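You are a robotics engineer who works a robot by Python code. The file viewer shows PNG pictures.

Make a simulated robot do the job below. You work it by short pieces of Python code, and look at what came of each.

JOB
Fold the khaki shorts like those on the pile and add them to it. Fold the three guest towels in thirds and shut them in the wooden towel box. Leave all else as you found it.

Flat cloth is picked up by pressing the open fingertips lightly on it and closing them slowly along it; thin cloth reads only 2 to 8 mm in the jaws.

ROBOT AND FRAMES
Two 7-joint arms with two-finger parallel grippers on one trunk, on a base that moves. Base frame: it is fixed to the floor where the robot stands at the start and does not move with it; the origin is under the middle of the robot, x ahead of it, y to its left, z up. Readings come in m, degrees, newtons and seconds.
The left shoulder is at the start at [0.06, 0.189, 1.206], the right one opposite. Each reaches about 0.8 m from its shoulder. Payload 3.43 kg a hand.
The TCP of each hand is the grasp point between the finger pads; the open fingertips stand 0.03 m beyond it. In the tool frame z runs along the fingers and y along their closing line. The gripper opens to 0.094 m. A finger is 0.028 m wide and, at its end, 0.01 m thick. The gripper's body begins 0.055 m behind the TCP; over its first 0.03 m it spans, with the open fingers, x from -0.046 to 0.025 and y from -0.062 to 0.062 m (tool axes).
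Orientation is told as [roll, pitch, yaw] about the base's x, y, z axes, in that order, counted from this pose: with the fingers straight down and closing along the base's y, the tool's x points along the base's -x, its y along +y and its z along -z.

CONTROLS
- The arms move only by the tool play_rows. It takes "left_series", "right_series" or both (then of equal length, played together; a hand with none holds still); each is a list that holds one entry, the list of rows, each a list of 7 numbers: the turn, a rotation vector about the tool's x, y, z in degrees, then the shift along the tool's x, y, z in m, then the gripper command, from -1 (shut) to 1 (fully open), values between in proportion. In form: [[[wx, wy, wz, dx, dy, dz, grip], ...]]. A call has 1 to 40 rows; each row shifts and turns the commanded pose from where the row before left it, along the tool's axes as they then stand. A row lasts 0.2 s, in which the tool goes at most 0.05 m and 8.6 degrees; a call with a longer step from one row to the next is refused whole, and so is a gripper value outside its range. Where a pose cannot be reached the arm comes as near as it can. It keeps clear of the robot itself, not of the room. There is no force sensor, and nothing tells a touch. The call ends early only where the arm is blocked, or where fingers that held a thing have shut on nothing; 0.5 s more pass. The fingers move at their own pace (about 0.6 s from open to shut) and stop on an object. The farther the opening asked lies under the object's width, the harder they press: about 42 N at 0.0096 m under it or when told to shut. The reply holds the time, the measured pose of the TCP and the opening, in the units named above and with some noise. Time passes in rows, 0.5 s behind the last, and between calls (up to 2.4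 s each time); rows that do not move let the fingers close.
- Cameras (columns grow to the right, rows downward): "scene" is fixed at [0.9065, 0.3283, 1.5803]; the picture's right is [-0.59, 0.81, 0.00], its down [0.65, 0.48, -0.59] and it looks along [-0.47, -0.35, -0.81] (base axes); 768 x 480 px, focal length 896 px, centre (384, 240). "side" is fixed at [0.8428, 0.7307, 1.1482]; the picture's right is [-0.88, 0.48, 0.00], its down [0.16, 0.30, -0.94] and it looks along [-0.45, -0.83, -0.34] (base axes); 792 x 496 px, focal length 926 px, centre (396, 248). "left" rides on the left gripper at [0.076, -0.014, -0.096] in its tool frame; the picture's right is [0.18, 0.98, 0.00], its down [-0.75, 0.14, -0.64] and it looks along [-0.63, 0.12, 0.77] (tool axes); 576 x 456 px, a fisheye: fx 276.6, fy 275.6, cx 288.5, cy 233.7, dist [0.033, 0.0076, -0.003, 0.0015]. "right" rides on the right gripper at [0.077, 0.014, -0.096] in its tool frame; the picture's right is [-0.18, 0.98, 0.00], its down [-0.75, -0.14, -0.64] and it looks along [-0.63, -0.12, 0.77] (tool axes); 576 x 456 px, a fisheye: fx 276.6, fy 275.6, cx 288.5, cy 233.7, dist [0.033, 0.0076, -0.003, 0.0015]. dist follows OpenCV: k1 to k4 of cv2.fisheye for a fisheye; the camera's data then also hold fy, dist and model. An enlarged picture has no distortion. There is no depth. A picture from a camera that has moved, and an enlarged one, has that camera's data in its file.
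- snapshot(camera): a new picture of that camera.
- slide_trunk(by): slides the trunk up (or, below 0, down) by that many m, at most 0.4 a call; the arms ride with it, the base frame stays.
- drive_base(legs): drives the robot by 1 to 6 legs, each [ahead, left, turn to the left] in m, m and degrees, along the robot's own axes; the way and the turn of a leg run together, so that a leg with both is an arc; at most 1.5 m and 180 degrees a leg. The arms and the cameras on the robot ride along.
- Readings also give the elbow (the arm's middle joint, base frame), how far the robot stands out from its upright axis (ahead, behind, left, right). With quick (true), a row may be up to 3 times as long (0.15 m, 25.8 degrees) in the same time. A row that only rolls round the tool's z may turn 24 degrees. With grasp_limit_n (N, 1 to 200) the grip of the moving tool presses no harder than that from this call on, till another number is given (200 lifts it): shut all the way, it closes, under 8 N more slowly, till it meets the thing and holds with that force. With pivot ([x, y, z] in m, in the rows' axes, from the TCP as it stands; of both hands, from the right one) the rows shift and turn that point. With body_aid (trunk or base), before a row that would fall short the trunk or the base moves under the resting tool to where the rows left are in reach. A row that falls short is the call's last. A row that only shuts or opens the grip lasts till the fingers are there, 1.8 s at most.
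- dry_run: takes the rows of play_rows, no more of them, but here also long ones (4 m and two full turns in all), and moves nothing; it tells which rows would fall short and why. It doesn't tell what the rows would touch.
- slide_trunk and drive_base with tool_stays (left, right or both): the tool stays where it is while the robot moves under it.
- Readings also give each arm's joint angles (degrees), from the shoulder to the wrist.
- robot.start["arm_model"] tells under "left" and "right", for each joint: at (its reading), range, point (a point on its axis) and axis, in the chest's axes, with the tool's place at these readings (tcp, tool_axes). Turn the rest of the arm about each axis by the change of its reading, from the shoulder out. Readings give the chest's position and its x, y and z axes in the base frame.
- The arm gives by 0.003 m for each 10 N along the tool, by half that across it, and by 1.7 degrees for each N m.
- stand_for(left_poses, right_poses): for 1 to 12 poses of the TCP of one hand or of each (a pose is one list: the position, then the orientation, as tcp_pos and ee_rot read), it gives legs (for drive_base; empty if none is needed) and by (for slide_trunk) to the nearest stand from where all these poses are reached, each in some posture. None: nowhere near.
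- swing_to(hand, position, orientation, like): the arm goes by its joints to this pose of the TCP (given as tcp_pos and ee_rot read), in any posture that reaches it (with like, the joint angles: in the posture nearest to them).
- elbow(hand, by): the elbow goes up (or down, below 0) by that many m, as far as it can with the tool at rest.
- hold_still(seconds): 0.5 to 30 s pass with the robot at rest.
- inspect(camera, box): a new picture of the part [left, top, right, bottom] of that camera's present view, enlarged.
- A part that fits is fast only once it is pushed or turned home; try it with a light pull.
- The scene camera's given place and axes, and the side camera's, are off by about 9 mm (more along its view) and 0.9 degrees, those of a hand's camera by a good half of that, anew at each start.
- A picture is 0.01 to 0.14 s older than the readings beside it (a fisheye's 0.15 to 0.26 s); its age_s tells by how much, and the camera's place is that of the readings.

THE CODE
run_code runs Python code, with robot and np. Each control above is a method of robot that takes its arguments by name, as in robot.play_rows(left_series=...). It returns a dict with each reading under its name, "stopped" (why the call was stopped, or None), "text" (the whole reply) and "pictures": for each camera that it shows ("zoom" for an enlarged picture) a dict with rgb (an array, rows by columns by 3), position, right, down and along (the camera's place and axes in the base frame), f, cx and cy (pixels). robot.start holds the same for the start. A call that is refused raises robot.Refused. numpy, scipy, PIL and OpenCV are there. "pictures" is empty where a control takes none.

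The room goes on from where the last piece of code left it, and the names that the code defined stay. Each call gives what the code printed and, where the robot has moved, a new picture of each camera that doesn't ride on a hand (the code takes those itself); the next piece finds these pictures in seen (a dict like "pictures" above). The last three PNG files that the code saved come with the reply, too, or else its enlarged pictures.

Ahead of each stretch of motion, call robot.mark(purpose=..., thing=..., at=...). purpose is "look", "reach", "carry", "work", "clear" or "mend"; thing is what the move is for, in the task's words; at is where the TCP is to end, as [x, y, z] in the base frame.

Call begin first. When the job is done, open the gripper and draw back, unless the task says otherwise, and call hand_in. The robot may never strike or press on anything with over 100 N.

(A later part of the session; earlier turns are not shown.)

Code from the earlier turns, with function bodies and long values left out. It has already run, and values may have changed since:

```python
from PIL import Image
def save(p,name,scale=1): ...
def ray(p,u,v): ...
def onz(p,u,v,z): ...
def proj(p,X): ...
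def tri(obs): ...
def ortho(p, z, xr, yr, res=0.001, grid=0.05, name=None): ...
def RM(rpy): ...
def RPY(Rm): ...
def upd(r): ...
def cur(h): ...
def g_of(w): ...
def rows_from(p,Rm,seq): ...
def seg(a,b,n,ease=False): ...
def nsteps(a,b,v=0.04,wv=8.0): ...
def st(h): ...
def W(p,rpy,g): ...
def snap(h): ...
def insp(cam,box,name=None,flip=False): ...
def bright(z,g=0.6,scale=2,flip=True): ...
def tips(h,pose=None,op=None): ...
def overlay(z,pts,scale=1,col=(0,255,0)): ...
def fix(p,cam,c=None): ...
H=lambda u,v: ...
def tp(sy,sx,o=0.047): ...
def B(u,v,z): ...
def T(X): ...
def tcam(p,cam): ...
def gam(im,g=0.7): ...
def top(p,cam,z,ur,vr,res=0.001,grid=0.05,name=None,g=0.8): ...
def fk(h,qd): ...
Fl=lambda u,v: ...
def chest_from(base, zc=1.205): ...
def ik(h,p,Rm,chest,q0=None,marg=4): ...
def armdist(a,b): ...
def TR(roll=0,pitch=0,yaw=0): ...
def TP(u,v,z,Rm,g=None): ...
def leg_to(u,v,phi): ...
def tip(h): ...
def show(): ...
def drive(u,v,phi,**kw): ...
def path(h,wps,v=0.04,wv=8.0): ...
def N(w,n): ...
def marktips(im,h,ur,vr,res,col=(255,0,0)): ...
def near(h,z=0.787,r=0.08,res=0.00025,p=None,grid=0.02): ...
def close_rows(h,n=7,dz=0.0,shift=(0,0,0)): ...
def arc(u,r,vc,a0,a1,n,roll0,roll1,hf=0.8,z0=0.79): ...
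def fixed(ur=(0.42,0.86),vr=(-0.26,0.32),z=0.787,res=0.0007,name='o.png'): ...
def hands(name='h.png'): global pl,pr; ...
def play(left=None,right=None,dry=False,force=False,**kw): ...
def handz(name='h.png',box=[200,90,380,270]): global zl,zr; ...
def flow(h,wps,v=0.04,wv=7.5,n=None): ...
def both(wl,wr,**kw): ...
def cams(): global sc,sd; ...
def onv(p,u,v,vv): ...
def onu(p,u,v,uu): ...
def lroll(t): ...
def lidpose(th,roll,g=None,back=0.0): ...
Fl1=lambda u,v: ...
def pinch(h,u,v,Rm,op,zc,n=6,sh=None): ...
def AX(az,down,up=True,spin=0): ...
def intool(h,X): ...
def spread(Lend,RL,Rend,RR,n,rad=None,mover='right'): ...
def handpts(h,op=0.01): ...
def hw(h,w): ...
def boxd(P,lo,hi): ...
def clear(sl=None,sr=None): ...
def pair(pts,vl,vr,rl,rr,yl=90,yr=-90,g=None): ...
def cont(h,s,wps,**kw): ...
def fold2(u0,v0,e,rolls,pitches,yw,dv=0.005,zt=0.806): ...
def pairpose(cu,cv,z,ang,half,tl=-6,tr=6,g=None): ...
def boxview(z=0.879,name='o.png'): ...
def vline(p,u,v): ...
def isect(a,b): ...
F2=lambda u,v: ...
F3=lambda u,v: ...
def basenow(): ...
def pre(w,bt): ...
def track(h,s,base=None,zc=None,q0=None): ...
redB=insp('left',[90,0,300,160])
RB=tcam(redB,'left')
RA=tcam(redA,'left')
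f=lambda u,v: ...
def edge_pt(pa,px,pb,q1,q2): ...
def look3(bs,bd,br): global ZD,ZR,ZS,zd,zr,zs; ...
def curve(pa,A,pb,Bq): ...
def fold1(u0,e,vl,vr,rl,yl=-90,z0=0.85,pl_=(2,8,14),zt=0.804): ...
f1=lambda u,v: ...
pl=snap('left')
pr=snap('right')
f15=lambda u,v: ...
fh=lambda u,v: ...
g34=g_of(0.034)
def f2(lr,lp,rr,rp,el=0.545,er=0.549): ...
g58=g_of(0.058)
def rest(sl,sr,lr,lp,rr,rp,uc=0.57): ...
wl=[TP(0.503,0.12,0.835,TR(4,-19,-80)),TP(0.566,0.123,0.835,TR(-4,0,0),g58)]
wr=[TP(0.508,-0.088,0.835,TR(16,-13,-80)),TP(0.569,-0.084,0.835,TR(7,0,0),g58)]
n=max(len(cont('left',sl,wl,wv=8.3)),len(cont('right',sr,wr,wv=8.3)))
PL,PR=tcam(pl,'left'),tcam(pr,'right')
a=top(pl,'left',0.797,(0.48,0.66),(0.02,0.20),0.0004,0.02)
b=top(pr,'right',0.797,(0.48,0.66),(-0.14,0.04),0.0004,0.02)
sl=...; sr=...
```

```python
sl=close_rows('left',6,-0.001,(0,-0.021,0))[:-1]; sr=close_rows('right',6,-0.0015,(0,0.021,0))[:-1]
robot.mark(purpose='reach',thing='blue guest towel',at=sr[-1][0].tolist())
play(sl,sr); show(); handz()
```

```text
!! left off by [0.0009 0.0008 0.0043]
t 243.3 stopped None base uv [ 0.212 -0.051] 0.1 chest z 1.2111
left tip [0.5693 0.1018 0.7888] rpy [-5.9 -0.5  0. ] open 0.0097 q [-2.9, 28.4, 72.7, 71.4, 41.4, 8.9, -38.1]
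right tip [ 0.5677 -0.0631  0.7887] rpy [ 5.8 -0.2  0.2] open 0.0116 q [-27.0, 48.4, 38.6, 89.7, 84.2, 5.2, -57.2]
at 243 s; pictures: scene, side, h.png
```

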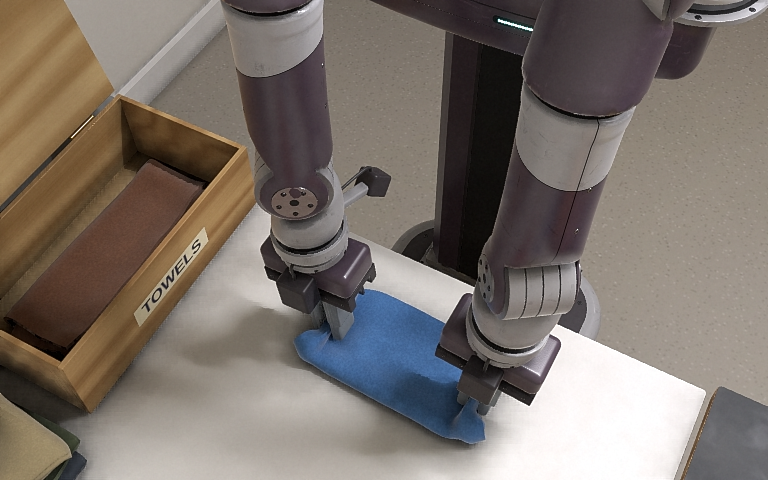

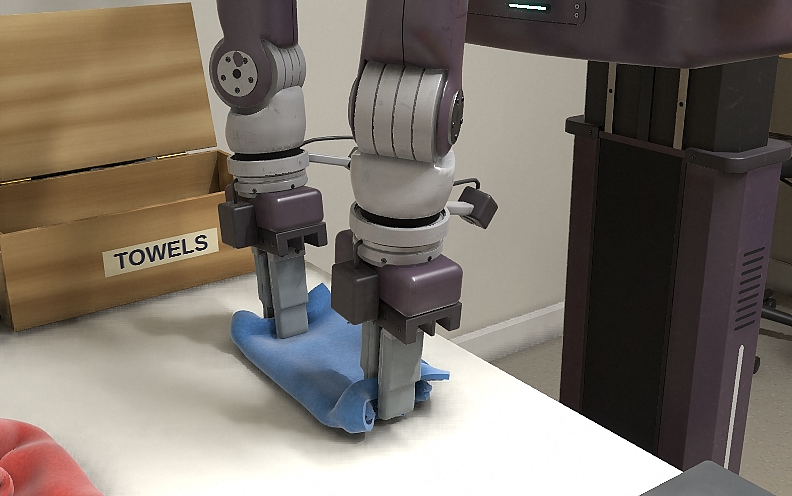

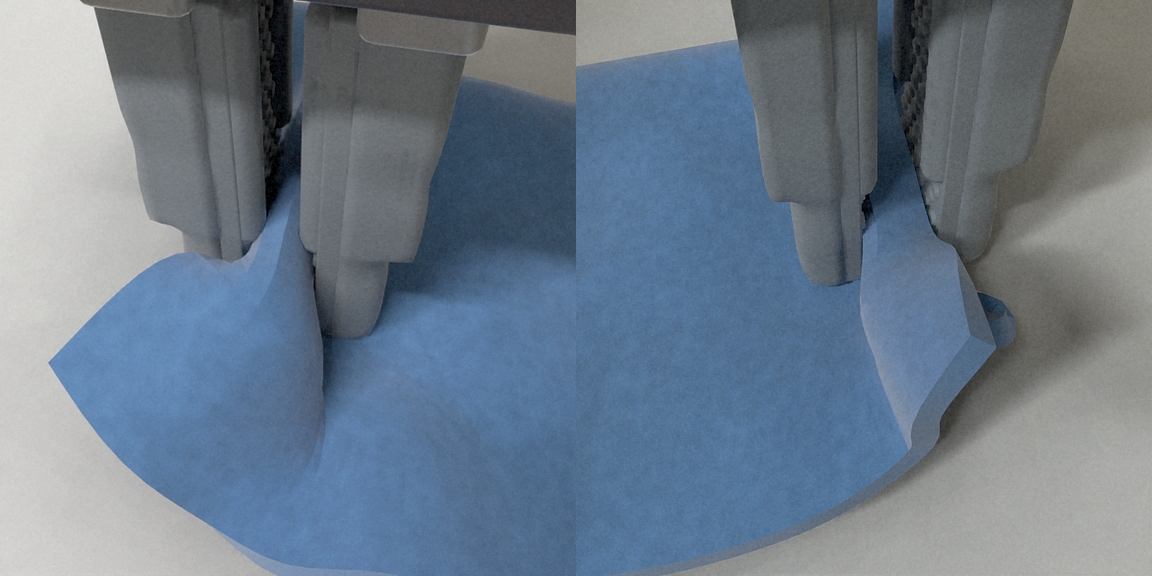

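```python
BX=(0.22,-0.10,-15)
w1=[pairpose(0.575,0.018,0.82,-2,0.082),pairpose(0.60,-0.02,0.94,-30,0.083)]
sl,sr=both([w[0] for w in w1],[w[1] for w in w1],v=0.03)
w2=[pairpose(0.62,-0.23,0.94,-70,0.083),pairpose(0.62,-0.305,0.925,-90,0.083),pairpose(0.616,-0.308,0.87,-90,0.086),pairpose(0.616,-0.308,0.817,-90,0.09,-1,1)]
wl=[pre(w[0],BX) for w in w2]; wr=[pre(w[1],BX) for w in w2]
n=max(len(cont('left',sl,wl,v=0.03)),len(cont('right',sr,wr,v=0.03)))
a,b=sl+cont('left',sl,wl,n=n),sr+cont('right',sr,wr,n=n)
print(len(sl),len(a),clear(sl,sr),play(a,b,dry=True))
print([x[0].tolist() for x in track('left',a)][::4]); print([x[0].tolist() for x in track('right',b)][::4])
```

```text
7 18 {'Lz': (0.022, 0), 'Rz': (0.02, 0)} left hand would fall short: row 15 (row 15: joint 6 at its end (1 is at the shoulder); short by 0.019 m and 3.0 degrees; no clear posture reaches the last pose from here; it does with the base 0.0 m ahead and -0.1 to the left; it does with the tool turned by [-14.0, -6.0, 0.0] degrees about the base axes; with body_aid the robot looks for a place from which the rows are in reach)
[[-2.0, 29.0, 67.0, 76.0, 37.0, 10.0, -35.0], [-6.0, 22.0, 50.0, 85.0, 14.0, 25.0, -28.0], [-13.0, 29.0, 41.0, 74.0, 9.0, 39.0, -35.0], [-24.0, 68.0, -11.0, 76.0, 6.0, 51.0, -45.0], [-29.0, 86.0, -12.0, 59.0, 3.0, 50.0, -48.0]]
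[[-27.0, 51.0, 29.0, 96.0, 81.0, 5.0, -53.0], [-26.0, 49.0, -1.0, 127.0, 71.0, 4.0, -25.0], [-24.0, 44.0, -10.0, 138.0, 47.0, 4.0, 18.0], [-17.0, 35.0, 8.0, 130.0, 61.0, 1.0, 22.0], [-13.0, 28.0, 52.0, 96.0, 64.0, 0.0, 24.0]]
at 243 s; pictures: scene, side
```

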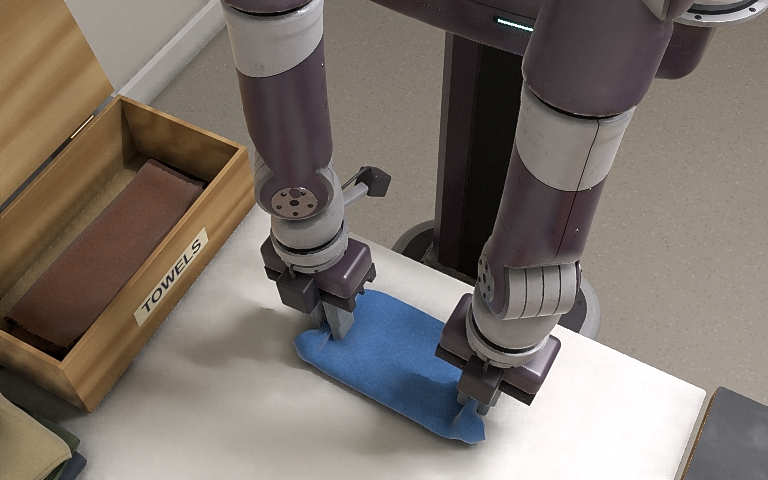

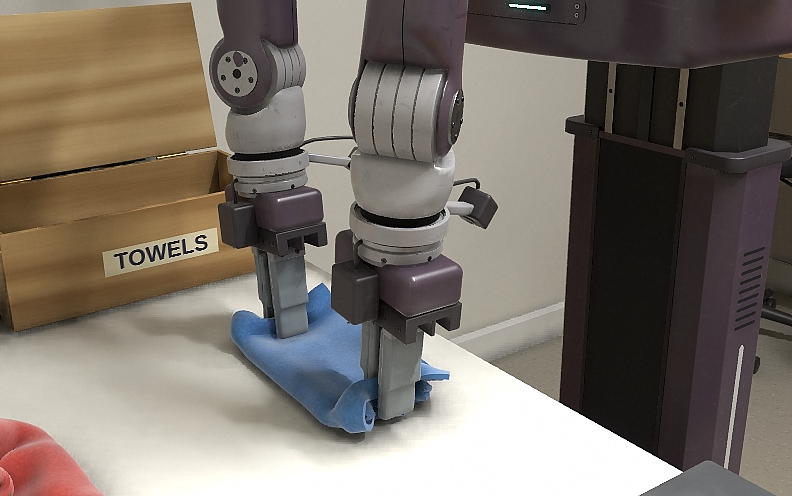

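```python
def boxpath(zend,cu=0.616,cv=-0.308):
    return [pairpose(0.62,-0.23,0.94,-70,0.083,-3,6),pairpose(cu+0.002,cv+0.003,0.922,-90,0.083,-1,5),pairpose(cu,cv,0.87,-90,0.086,-1,4),pairpose(cu,cv,zend,-90,0.09,-1,1)]
w2=boxpath(0.817)
wl=[pre(w[0],BX) for w in w2]; wr=[pre(w[1],BX) for w in w2]
n=max(len(cont('left',sl,wl,v=0.03)),len(cont('right',sr,wr,v=0.03)))
a,b=sl+cont('left',sl,wl,n=n),sr+cont('right',sr,wr,n=n)
t=play(a,b,dry=True); print(t)
if 'short' not in t:
    robot.mark(purpose='carry',thing='blue guest towel',at=sr[-1][0].tolist())
    play(sl,sr); show(); hands()
```

```text
every row is in reach
t 245.2 stopped None base uv [ 0.212 -0.051] 0.1 chest z 1.2109
left tip [0.6424 0.0511 0.941 ] rpy [ -5.7   0.2 -29.7] open 0.0092 q [-10.4, 23.6, 41.0, 85.6, 10.0, 32.2, -27.9]
right tip [ 0.5582 -0.0923  0.9409] rpy [  6.2   0.3 -30. ] open 0.0113 q [-24.2, 44.4, -11.2, 139.1, 53.6, 4.7, 0.9]
at 245 s; pictures: scene, side, h.png
```

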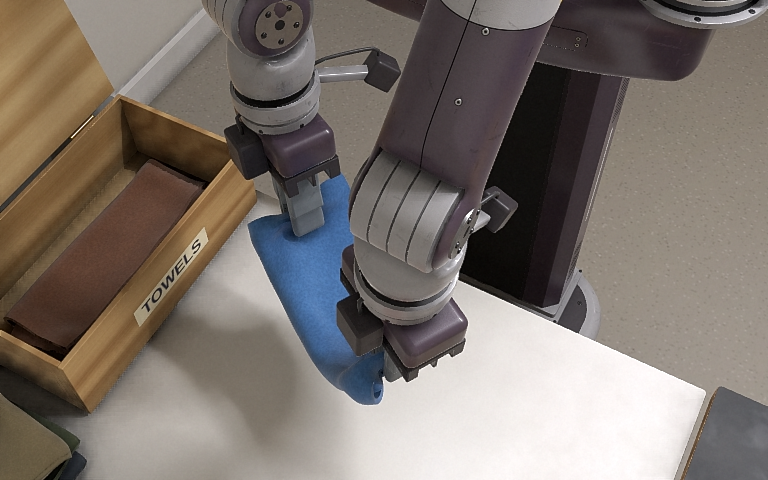

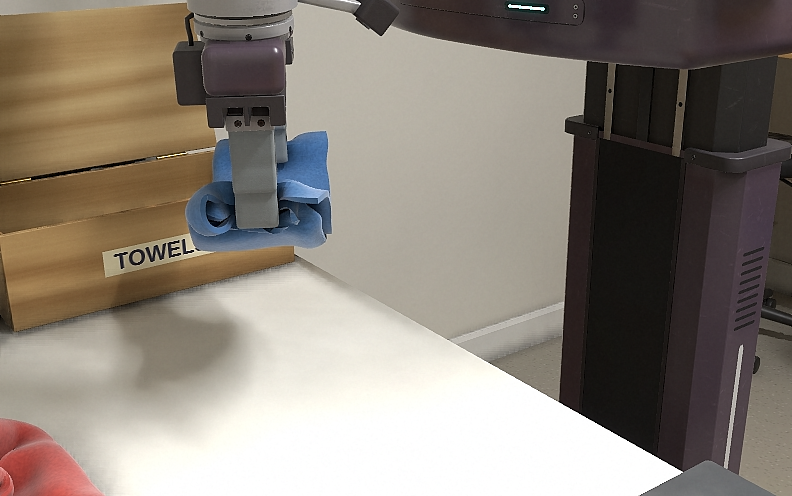

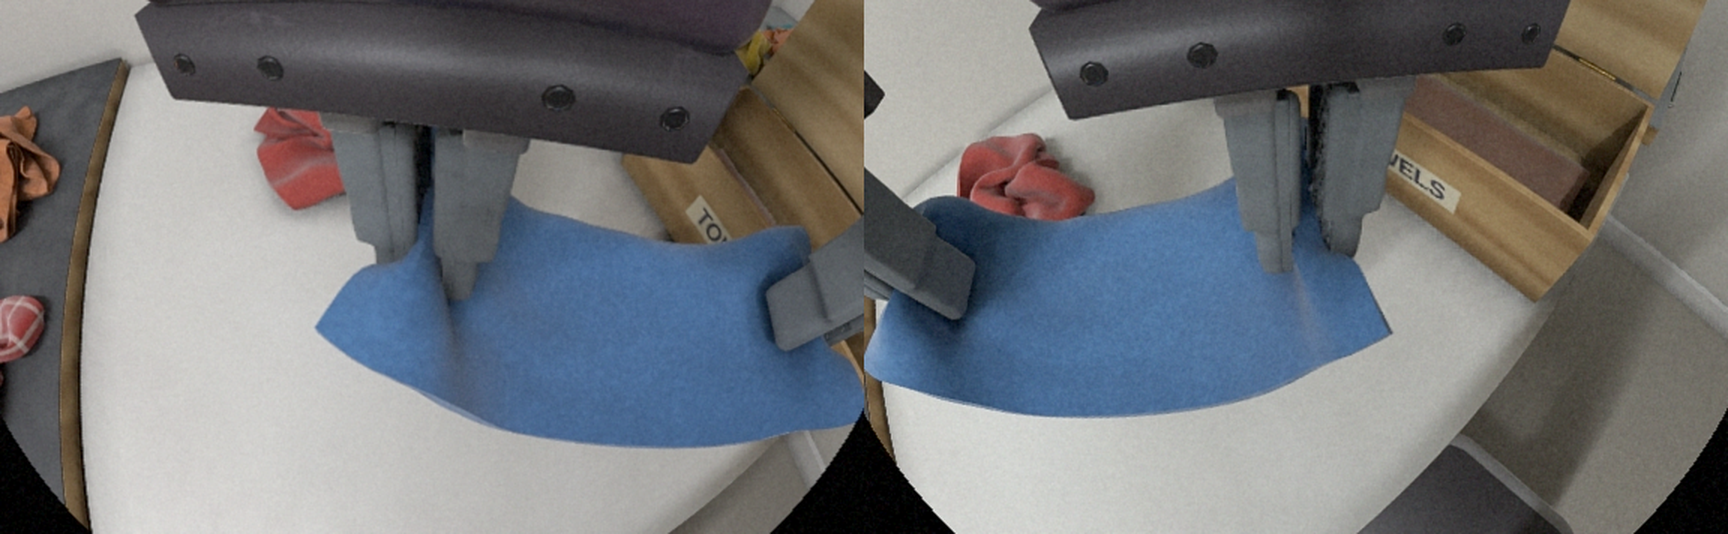

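```python
robot.mark(purpose='carry',thing='blue guest towel',at=pairpose(0.616,-0.308,0.817,-90,0.09)[1][0].tolist())
drive(*BX); show()
w2=boxpath(0.817)[:2]
sl,sr=both([w[0] for w in w2],[w[1] for w in w2],v=0.03)
print(len(sl),clear(sl,sr))
play(sl,sr); show(); boxview(0.879)
```

```text
t 247.2 stopped None base uv [ 0.22  -0.098] -15.1 chest z 1.2111
left tip [ 0.6597 -0.1134  0.9409] rpy [ -5.9   0.  -45.2] open 0.0089 q [-10.3, 23.4, 41.2, 85.8, 10.6, 31.9, -28.8]
right tip [ 0.5417 -0.23    0.9402] rpy [  6.    0.1 -45.4] open 0.0108 q [-24.5, 44.5, -11.2, 139.1, 51.8, 4.4, 3.0]
7 {}
t 249.5 stopped None base uv [ 0.22  -0.098] -15.1 chest z 1.2111
left tip [ 0.7005 -0.3055  0.9223] rpy [ -1.   -0.1 -90. ] open 0.0089 q [-29.7, 56.8, 21.4, 49.6, 0.9, 52.8, -45.6]
right tip [ 0.5347 -0.3044  0.9219] rpy [  5.1   0.  -89.9] open 0.0054 q [-13.3, 30.6, 19.5, 124.7, 70.4, 0.1, 17.6]
at 250 s; pictures: scene, side, o.png
```

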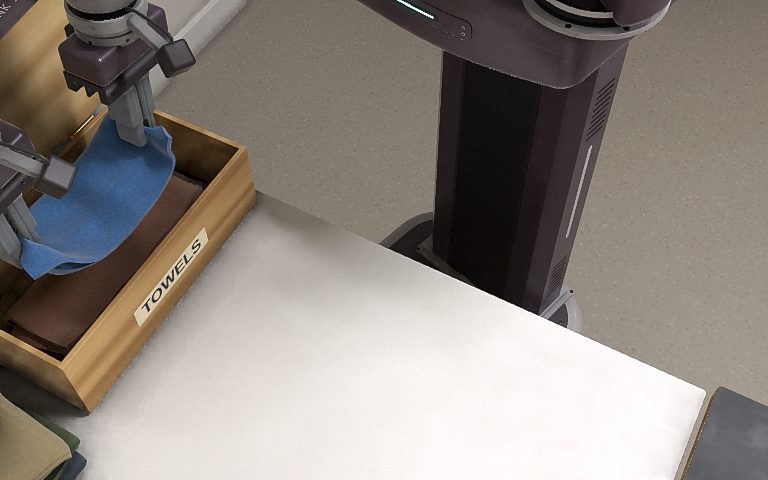

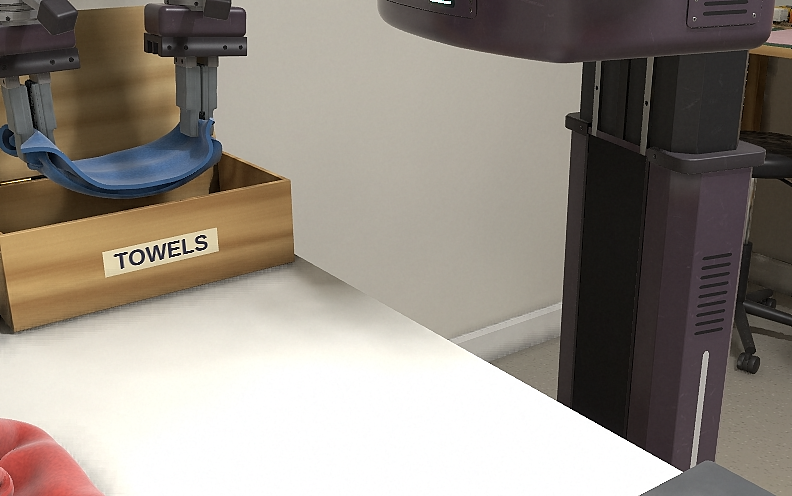

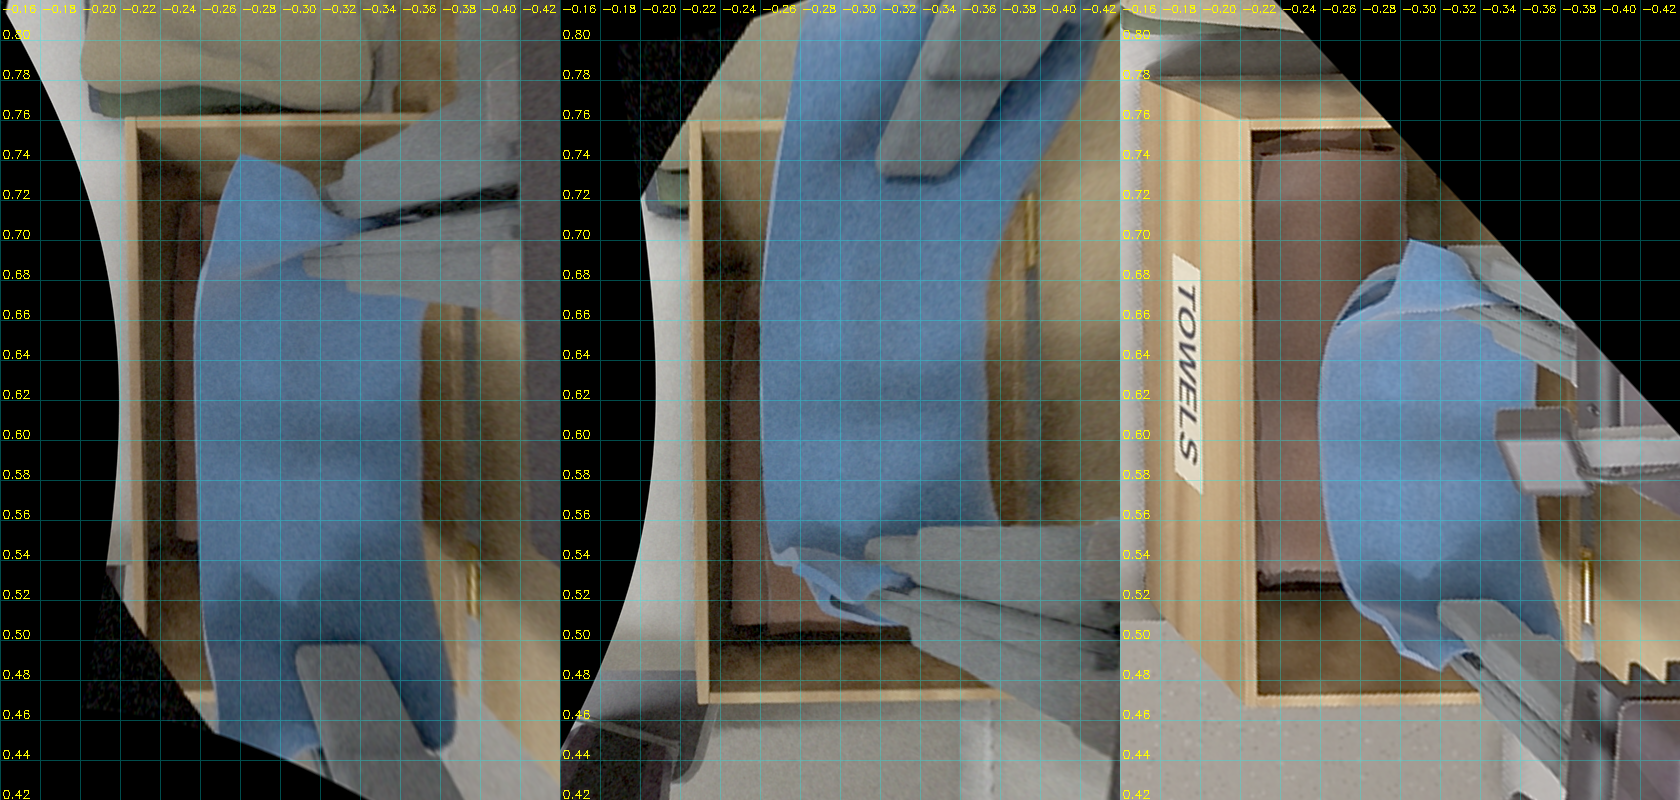

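```python
w2=[pairpose(0.614,-0.307,0.87,-90,0.088,-1,3),pairpose(0.613,-0.307,0.817,-90,0.092,-1,1)]
sl,sr=both([w[0] for w in w2],[w[1] for w in w2],v=0.025)
print(len(sl),clear(sl,sr))
robot.mark(purpose='carry',thing='blue guest towel',at=sr[-1][0].tolist())
play(sl,sr); show(); boxview(0.815); handz()
```

```text
5 {'LboxR': (0.037, 4), 'LboxF': (0.021, 4), 'Llid1': (0.042, 3), 'Lz': (0.034, 4), 'RboxR': (0.037, 4), 'RboxN': (0.021, 4), 'Rlid1': (0.042, 4), 'Rz': (0.034, 4)}
t 251.2 stopped None base uv [ 0.22  -0.099] -15.1 chest z 1.2112
left tip [ 0.7034 -0.3076  0.8167] rpy [ -1.3   0.  -90. ] open 0.0089 q [-29.5, 75.4, 18.0, 38.3, 1.2, 49.1, -46.0]
right tip [ 0.5231 -0.3073  0.8178] rpy [  1.8  -0.1 -89.9] open 0.0054 q [-12.9, 31.1, 55.2, 91.8, 69.7, -0.1, 17.9]
at 251 s; pictures: scene, side, o.png, h.png
```

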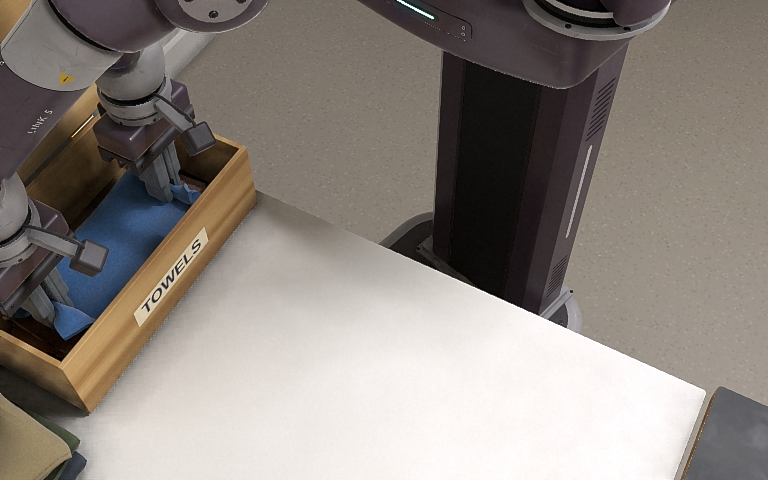

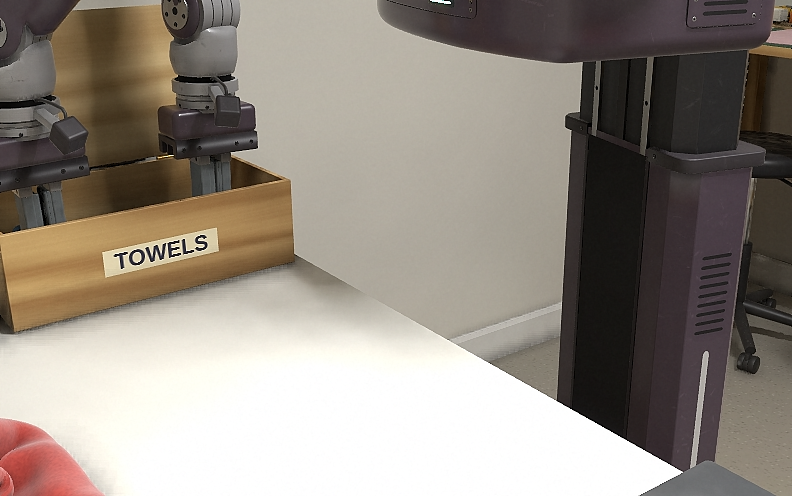

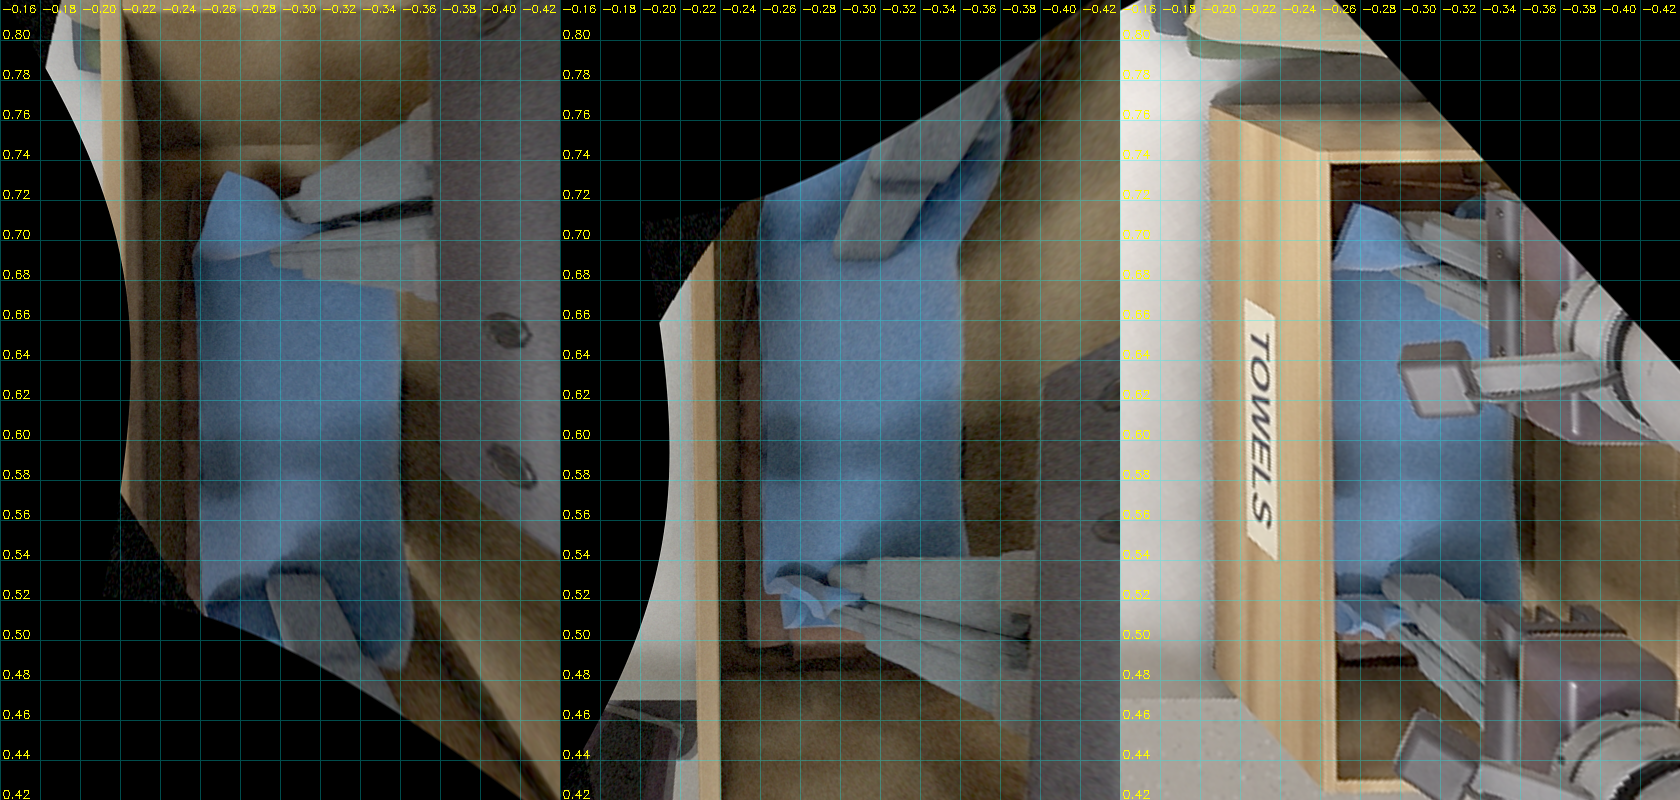

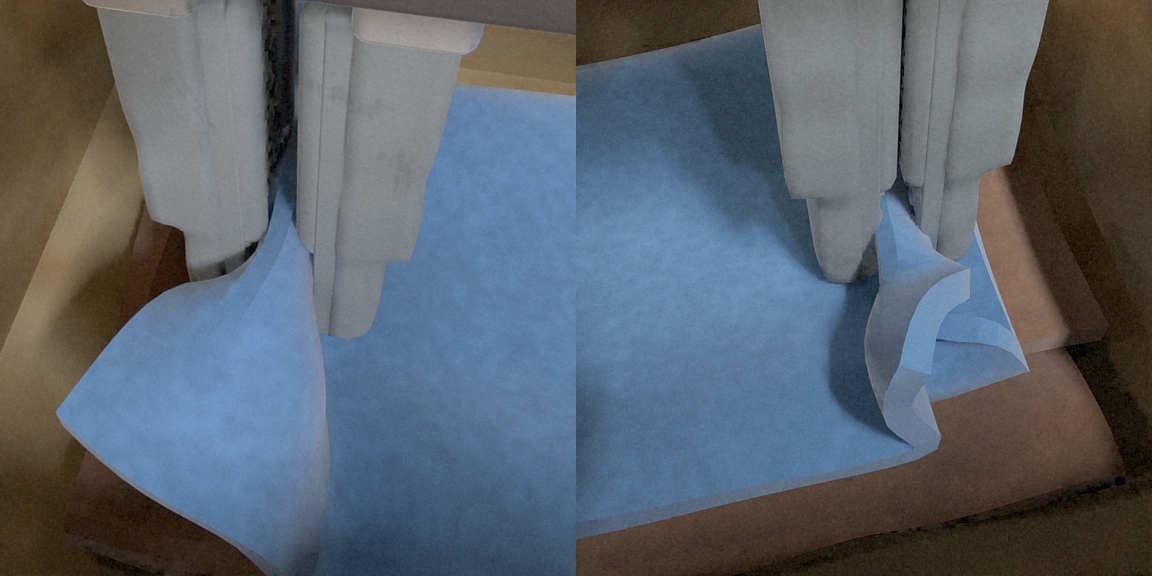

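```python
g30=g_of(0.030)
a=pairpose(0.6145,-0.307,0.82,-90,0.098,-1,1,g30); b=pairpose(0.616,-0.305,0.90,-90,0.098,-1,1,g30)
sl=path('left',[N(a[0],2)]); sr=path('right',[N(a[1],2)])
sl+=cont('left',sl,[b[0]],v=0.025); sr+=cont('right',sr,[b[1]],v=0.025)
print(len(sl),clear(sl,sr))
robot.mark(purpose='clear',thing='blue guest towel',at=sr[-1][0].tolist())
play(sl,sr); show(); boxview(0.815); hands()
```

```text
6 {'LboxR': (0.038, 0), 'LboxF': (0.013, 1), 'Llid1': (0.042, 0), 'Lz': (0.035, 0), 'RboxR': (0.038, 0), 'RboxN': (0.005, 1), 'Rlid1': (0.042, 1), 'Rz': (0.035, 0)}
t 253.4 stopped None base uv [ 0.22  -0.099] -15.1 chest z 1.2111
left tip [ 0.7132 -0.3051  0.9005] rpy [ -0.9   0.3 -90. ] open 0.03 q [-28.9, 62.5, 19.1, 45.7, 0.5, 53.4, -46.2]
right tip [ 0.5181 -0.3048  0.9   ] rpy [  1.1   0.1 -89.9] open 0.0302 q [-13.2, 36.9, 16.2, 125.6, 68.5, 0.1, 19.4]
at 253 s; pictures: scene, side, o.png, h.png
```

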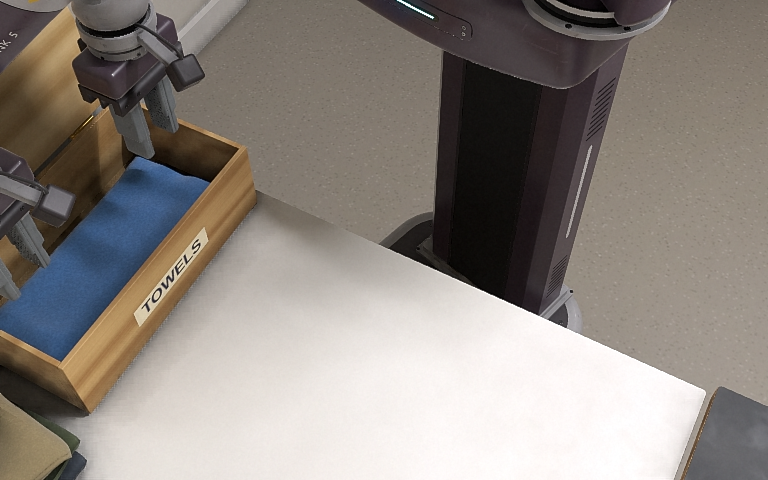

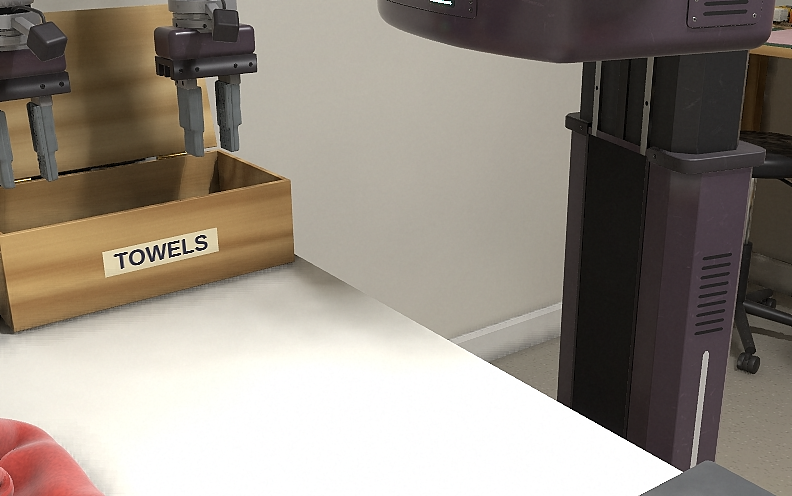

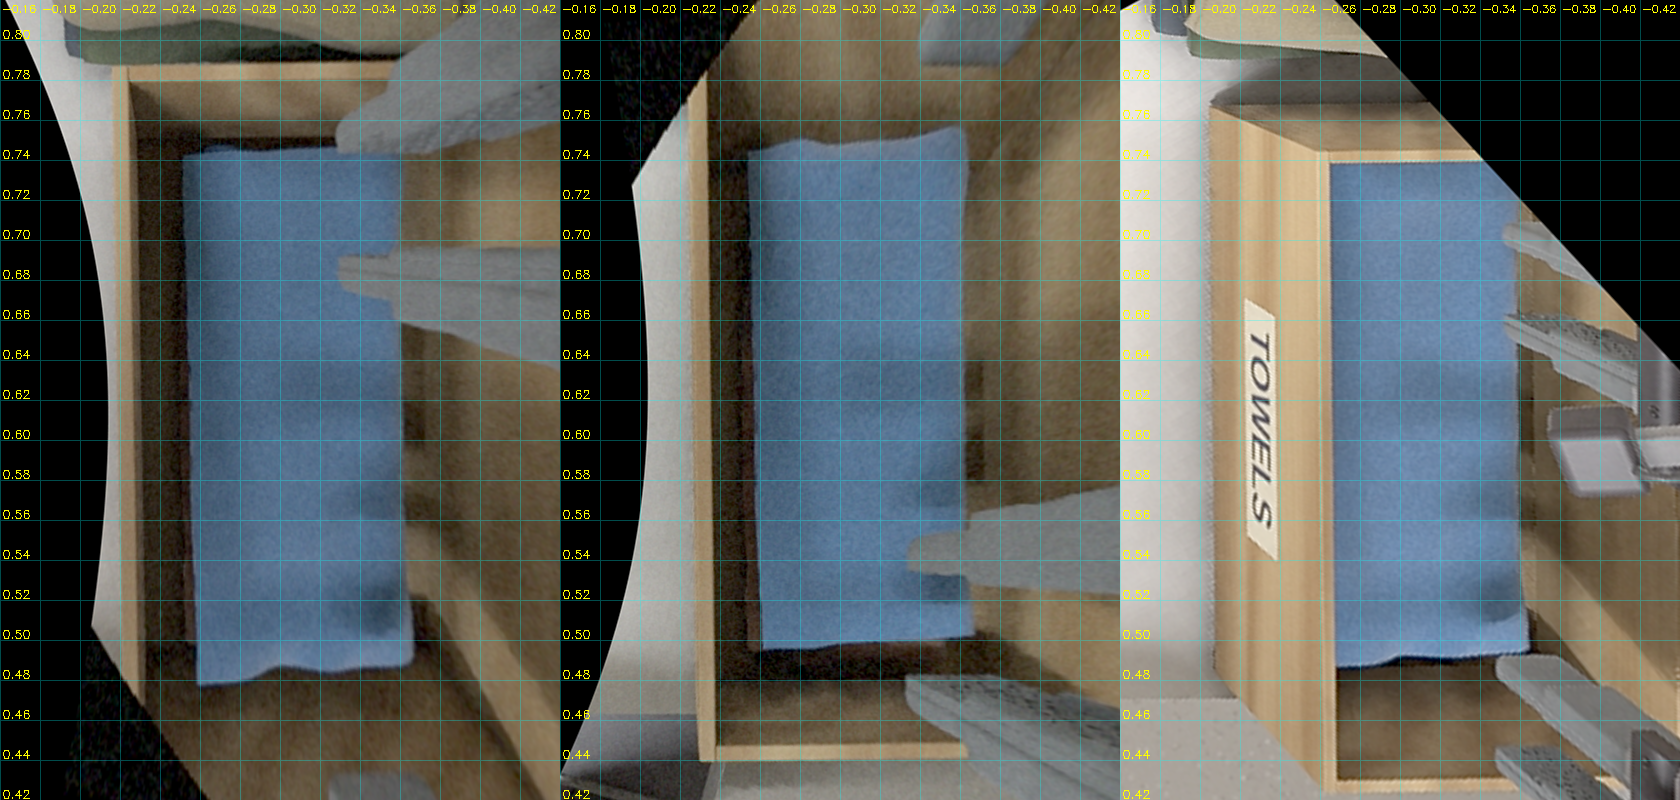

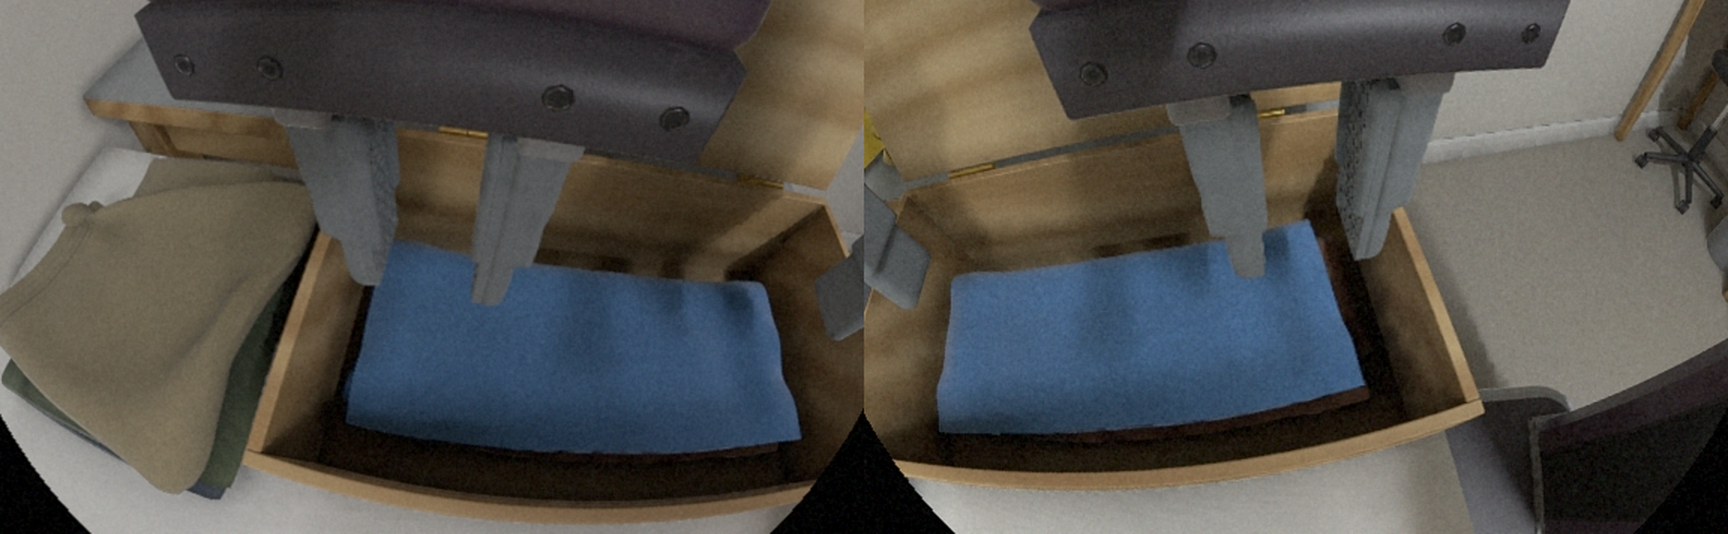

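```python
print('corner',tri([(RB,*f(609,386)),(RA,*f(755,201))]))
Lh=TP(0.88,0.14,0.865,TR(-8,-12,-112),g_of(0.04)); Rh=TP(0.69,-0.11,1.0,AX(66,43),g_of(0.034))
sl,sr=both([TP(0.735,-0.24,0.925,TR(-1,-4,-91)),TP(0.83,0.04,0.925,TR(-5,-10,-105)),Lh],[TP(0.55,-0.285,0.95,TR(4,0,-93)),Rh])
print(len(sl),clear(sl,sr)); print(play(sl,sr,dry=True))
print([x[0].tolist() for x in track('left',sl)][::3]); print([x[0].tolist() for x in track('right',sr)][::3])
Image.fromarray(np.hstack([top(redB,'left',0.80,(0.82,0.98),(0.02,0.18),0.00025,0.02)])).save('o.png')
```

```text
corner (array([0.8831, 0.1299, 0.7977]), [0.0007, 0.0007])
13 {'LboxL': (0.043, 1), 'LboxF': (0.036, 0), 'RboxN': (0.045, 0)}
every row is in reach
[[-26.0, 56.0, 23.0, 52.0, -0.0, 48.0, -49.0], [-15.0, 42.0, 31.0, 66.0, -2.0, 35.0, -63.0], [2.0, 38.0, 35.0, 70.0, 3.0, 29.0, -89.0], [17.0, 43.0, 33.0, 63.0, 11.0, 31.0, -117.0], [27.0, 62.0, 26.0, 46.0, 17.0, 36.0, -136.0]]
[[-14.0, 44.0, -2.0, 133.0, 17.0, 4.0, 72.0], [-13.0, 41.0, -5.0, 128.0, 30.0, 17.0, 64.0], [-13.0, 42.0, -5.0, 122.0, 57.0, 26.0, 47.0], [-15.0, 45.0, -4.0, 116.0, 78.0, 34.0, 37.0], [-19.0, 50.0, -3.0, 111.0, 96.0, 40.0, 31.0]]
at 253 s; pictures: scene, side, o.png
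```

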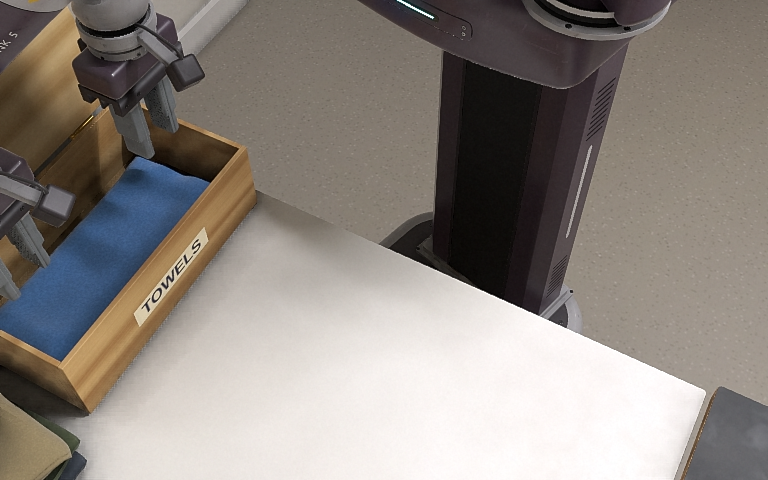

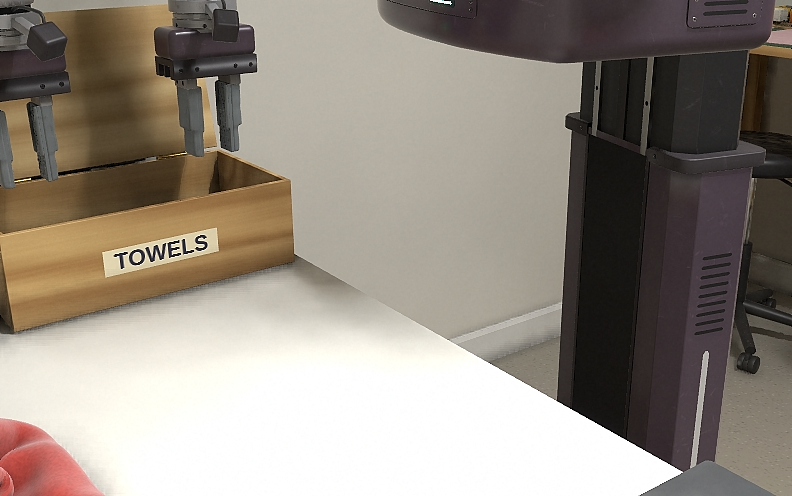

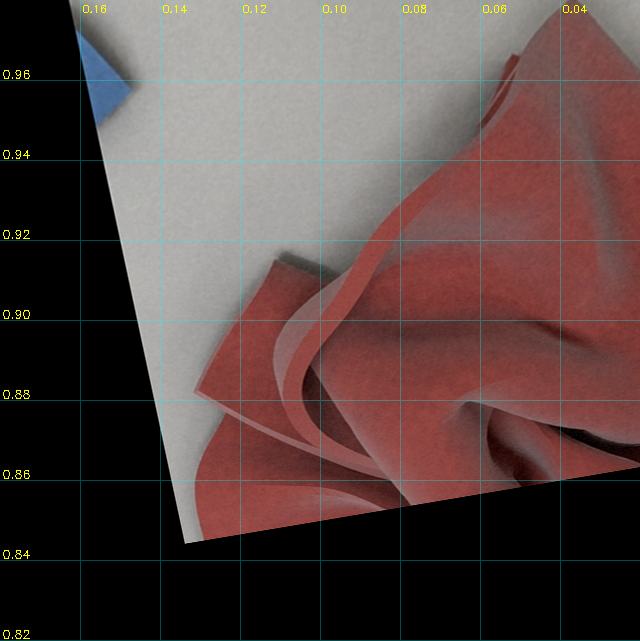

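```python
Lh=TP(0.88,0.16,0.85,TR(-18,-12,-105),g_of(0.036))
sl,sr=both([TP(0.735,-0.24,0.925,TR(-1,-4,-91)),TP(0.83,0.06,0.92,TR(-10,-10,-100)),Lh],[TP(0.55,-0.285,0.95,TR(4,0,-93)),Rh])
print(len(sl),clear(sl,sr))
robot.mark(purpose='reach',thing='red guest towel',at=sl[-1][0].tolist())
play(sl,sr); show()
pl=snap('left'); pr=snap('right')
Image.fromarray(np.hstack([np.array(bright(pl,0.7,1)),np.array(bright(pr,0.7,1))])).resize((1728,684),Image.LANCZOS).save('h.png')
rD=insp('left',[200,70,380,250]); bright(rD,0.7,2).save('z1.png')
```

```text
14 {'LboxL': (0.043, 1), 'LboxF': (0.035, 0), 'RboxN': (0.044, 0)}
t 257.8 stopped None base uv [ 0.22  -0.099] -15.1 chest z 1.2121
left tip [0.8798 0.1602 0.8498] rpy [  16.2  -14.3 -104.8] open 0.0343 q [33.0, 68.2, 24.2, 40.8, 30.1, 44.3, -141.9]
right tip [ 0.6898 -0.1085  0.9994] rpy [   0.2   47.  -113.6] open 0.0332 q [-19.3, 46.6, 2.4, 109.4, 96.2, 40.5, 29.7]
at 258 s; pictures: scene, side, h.png, z1.png
```

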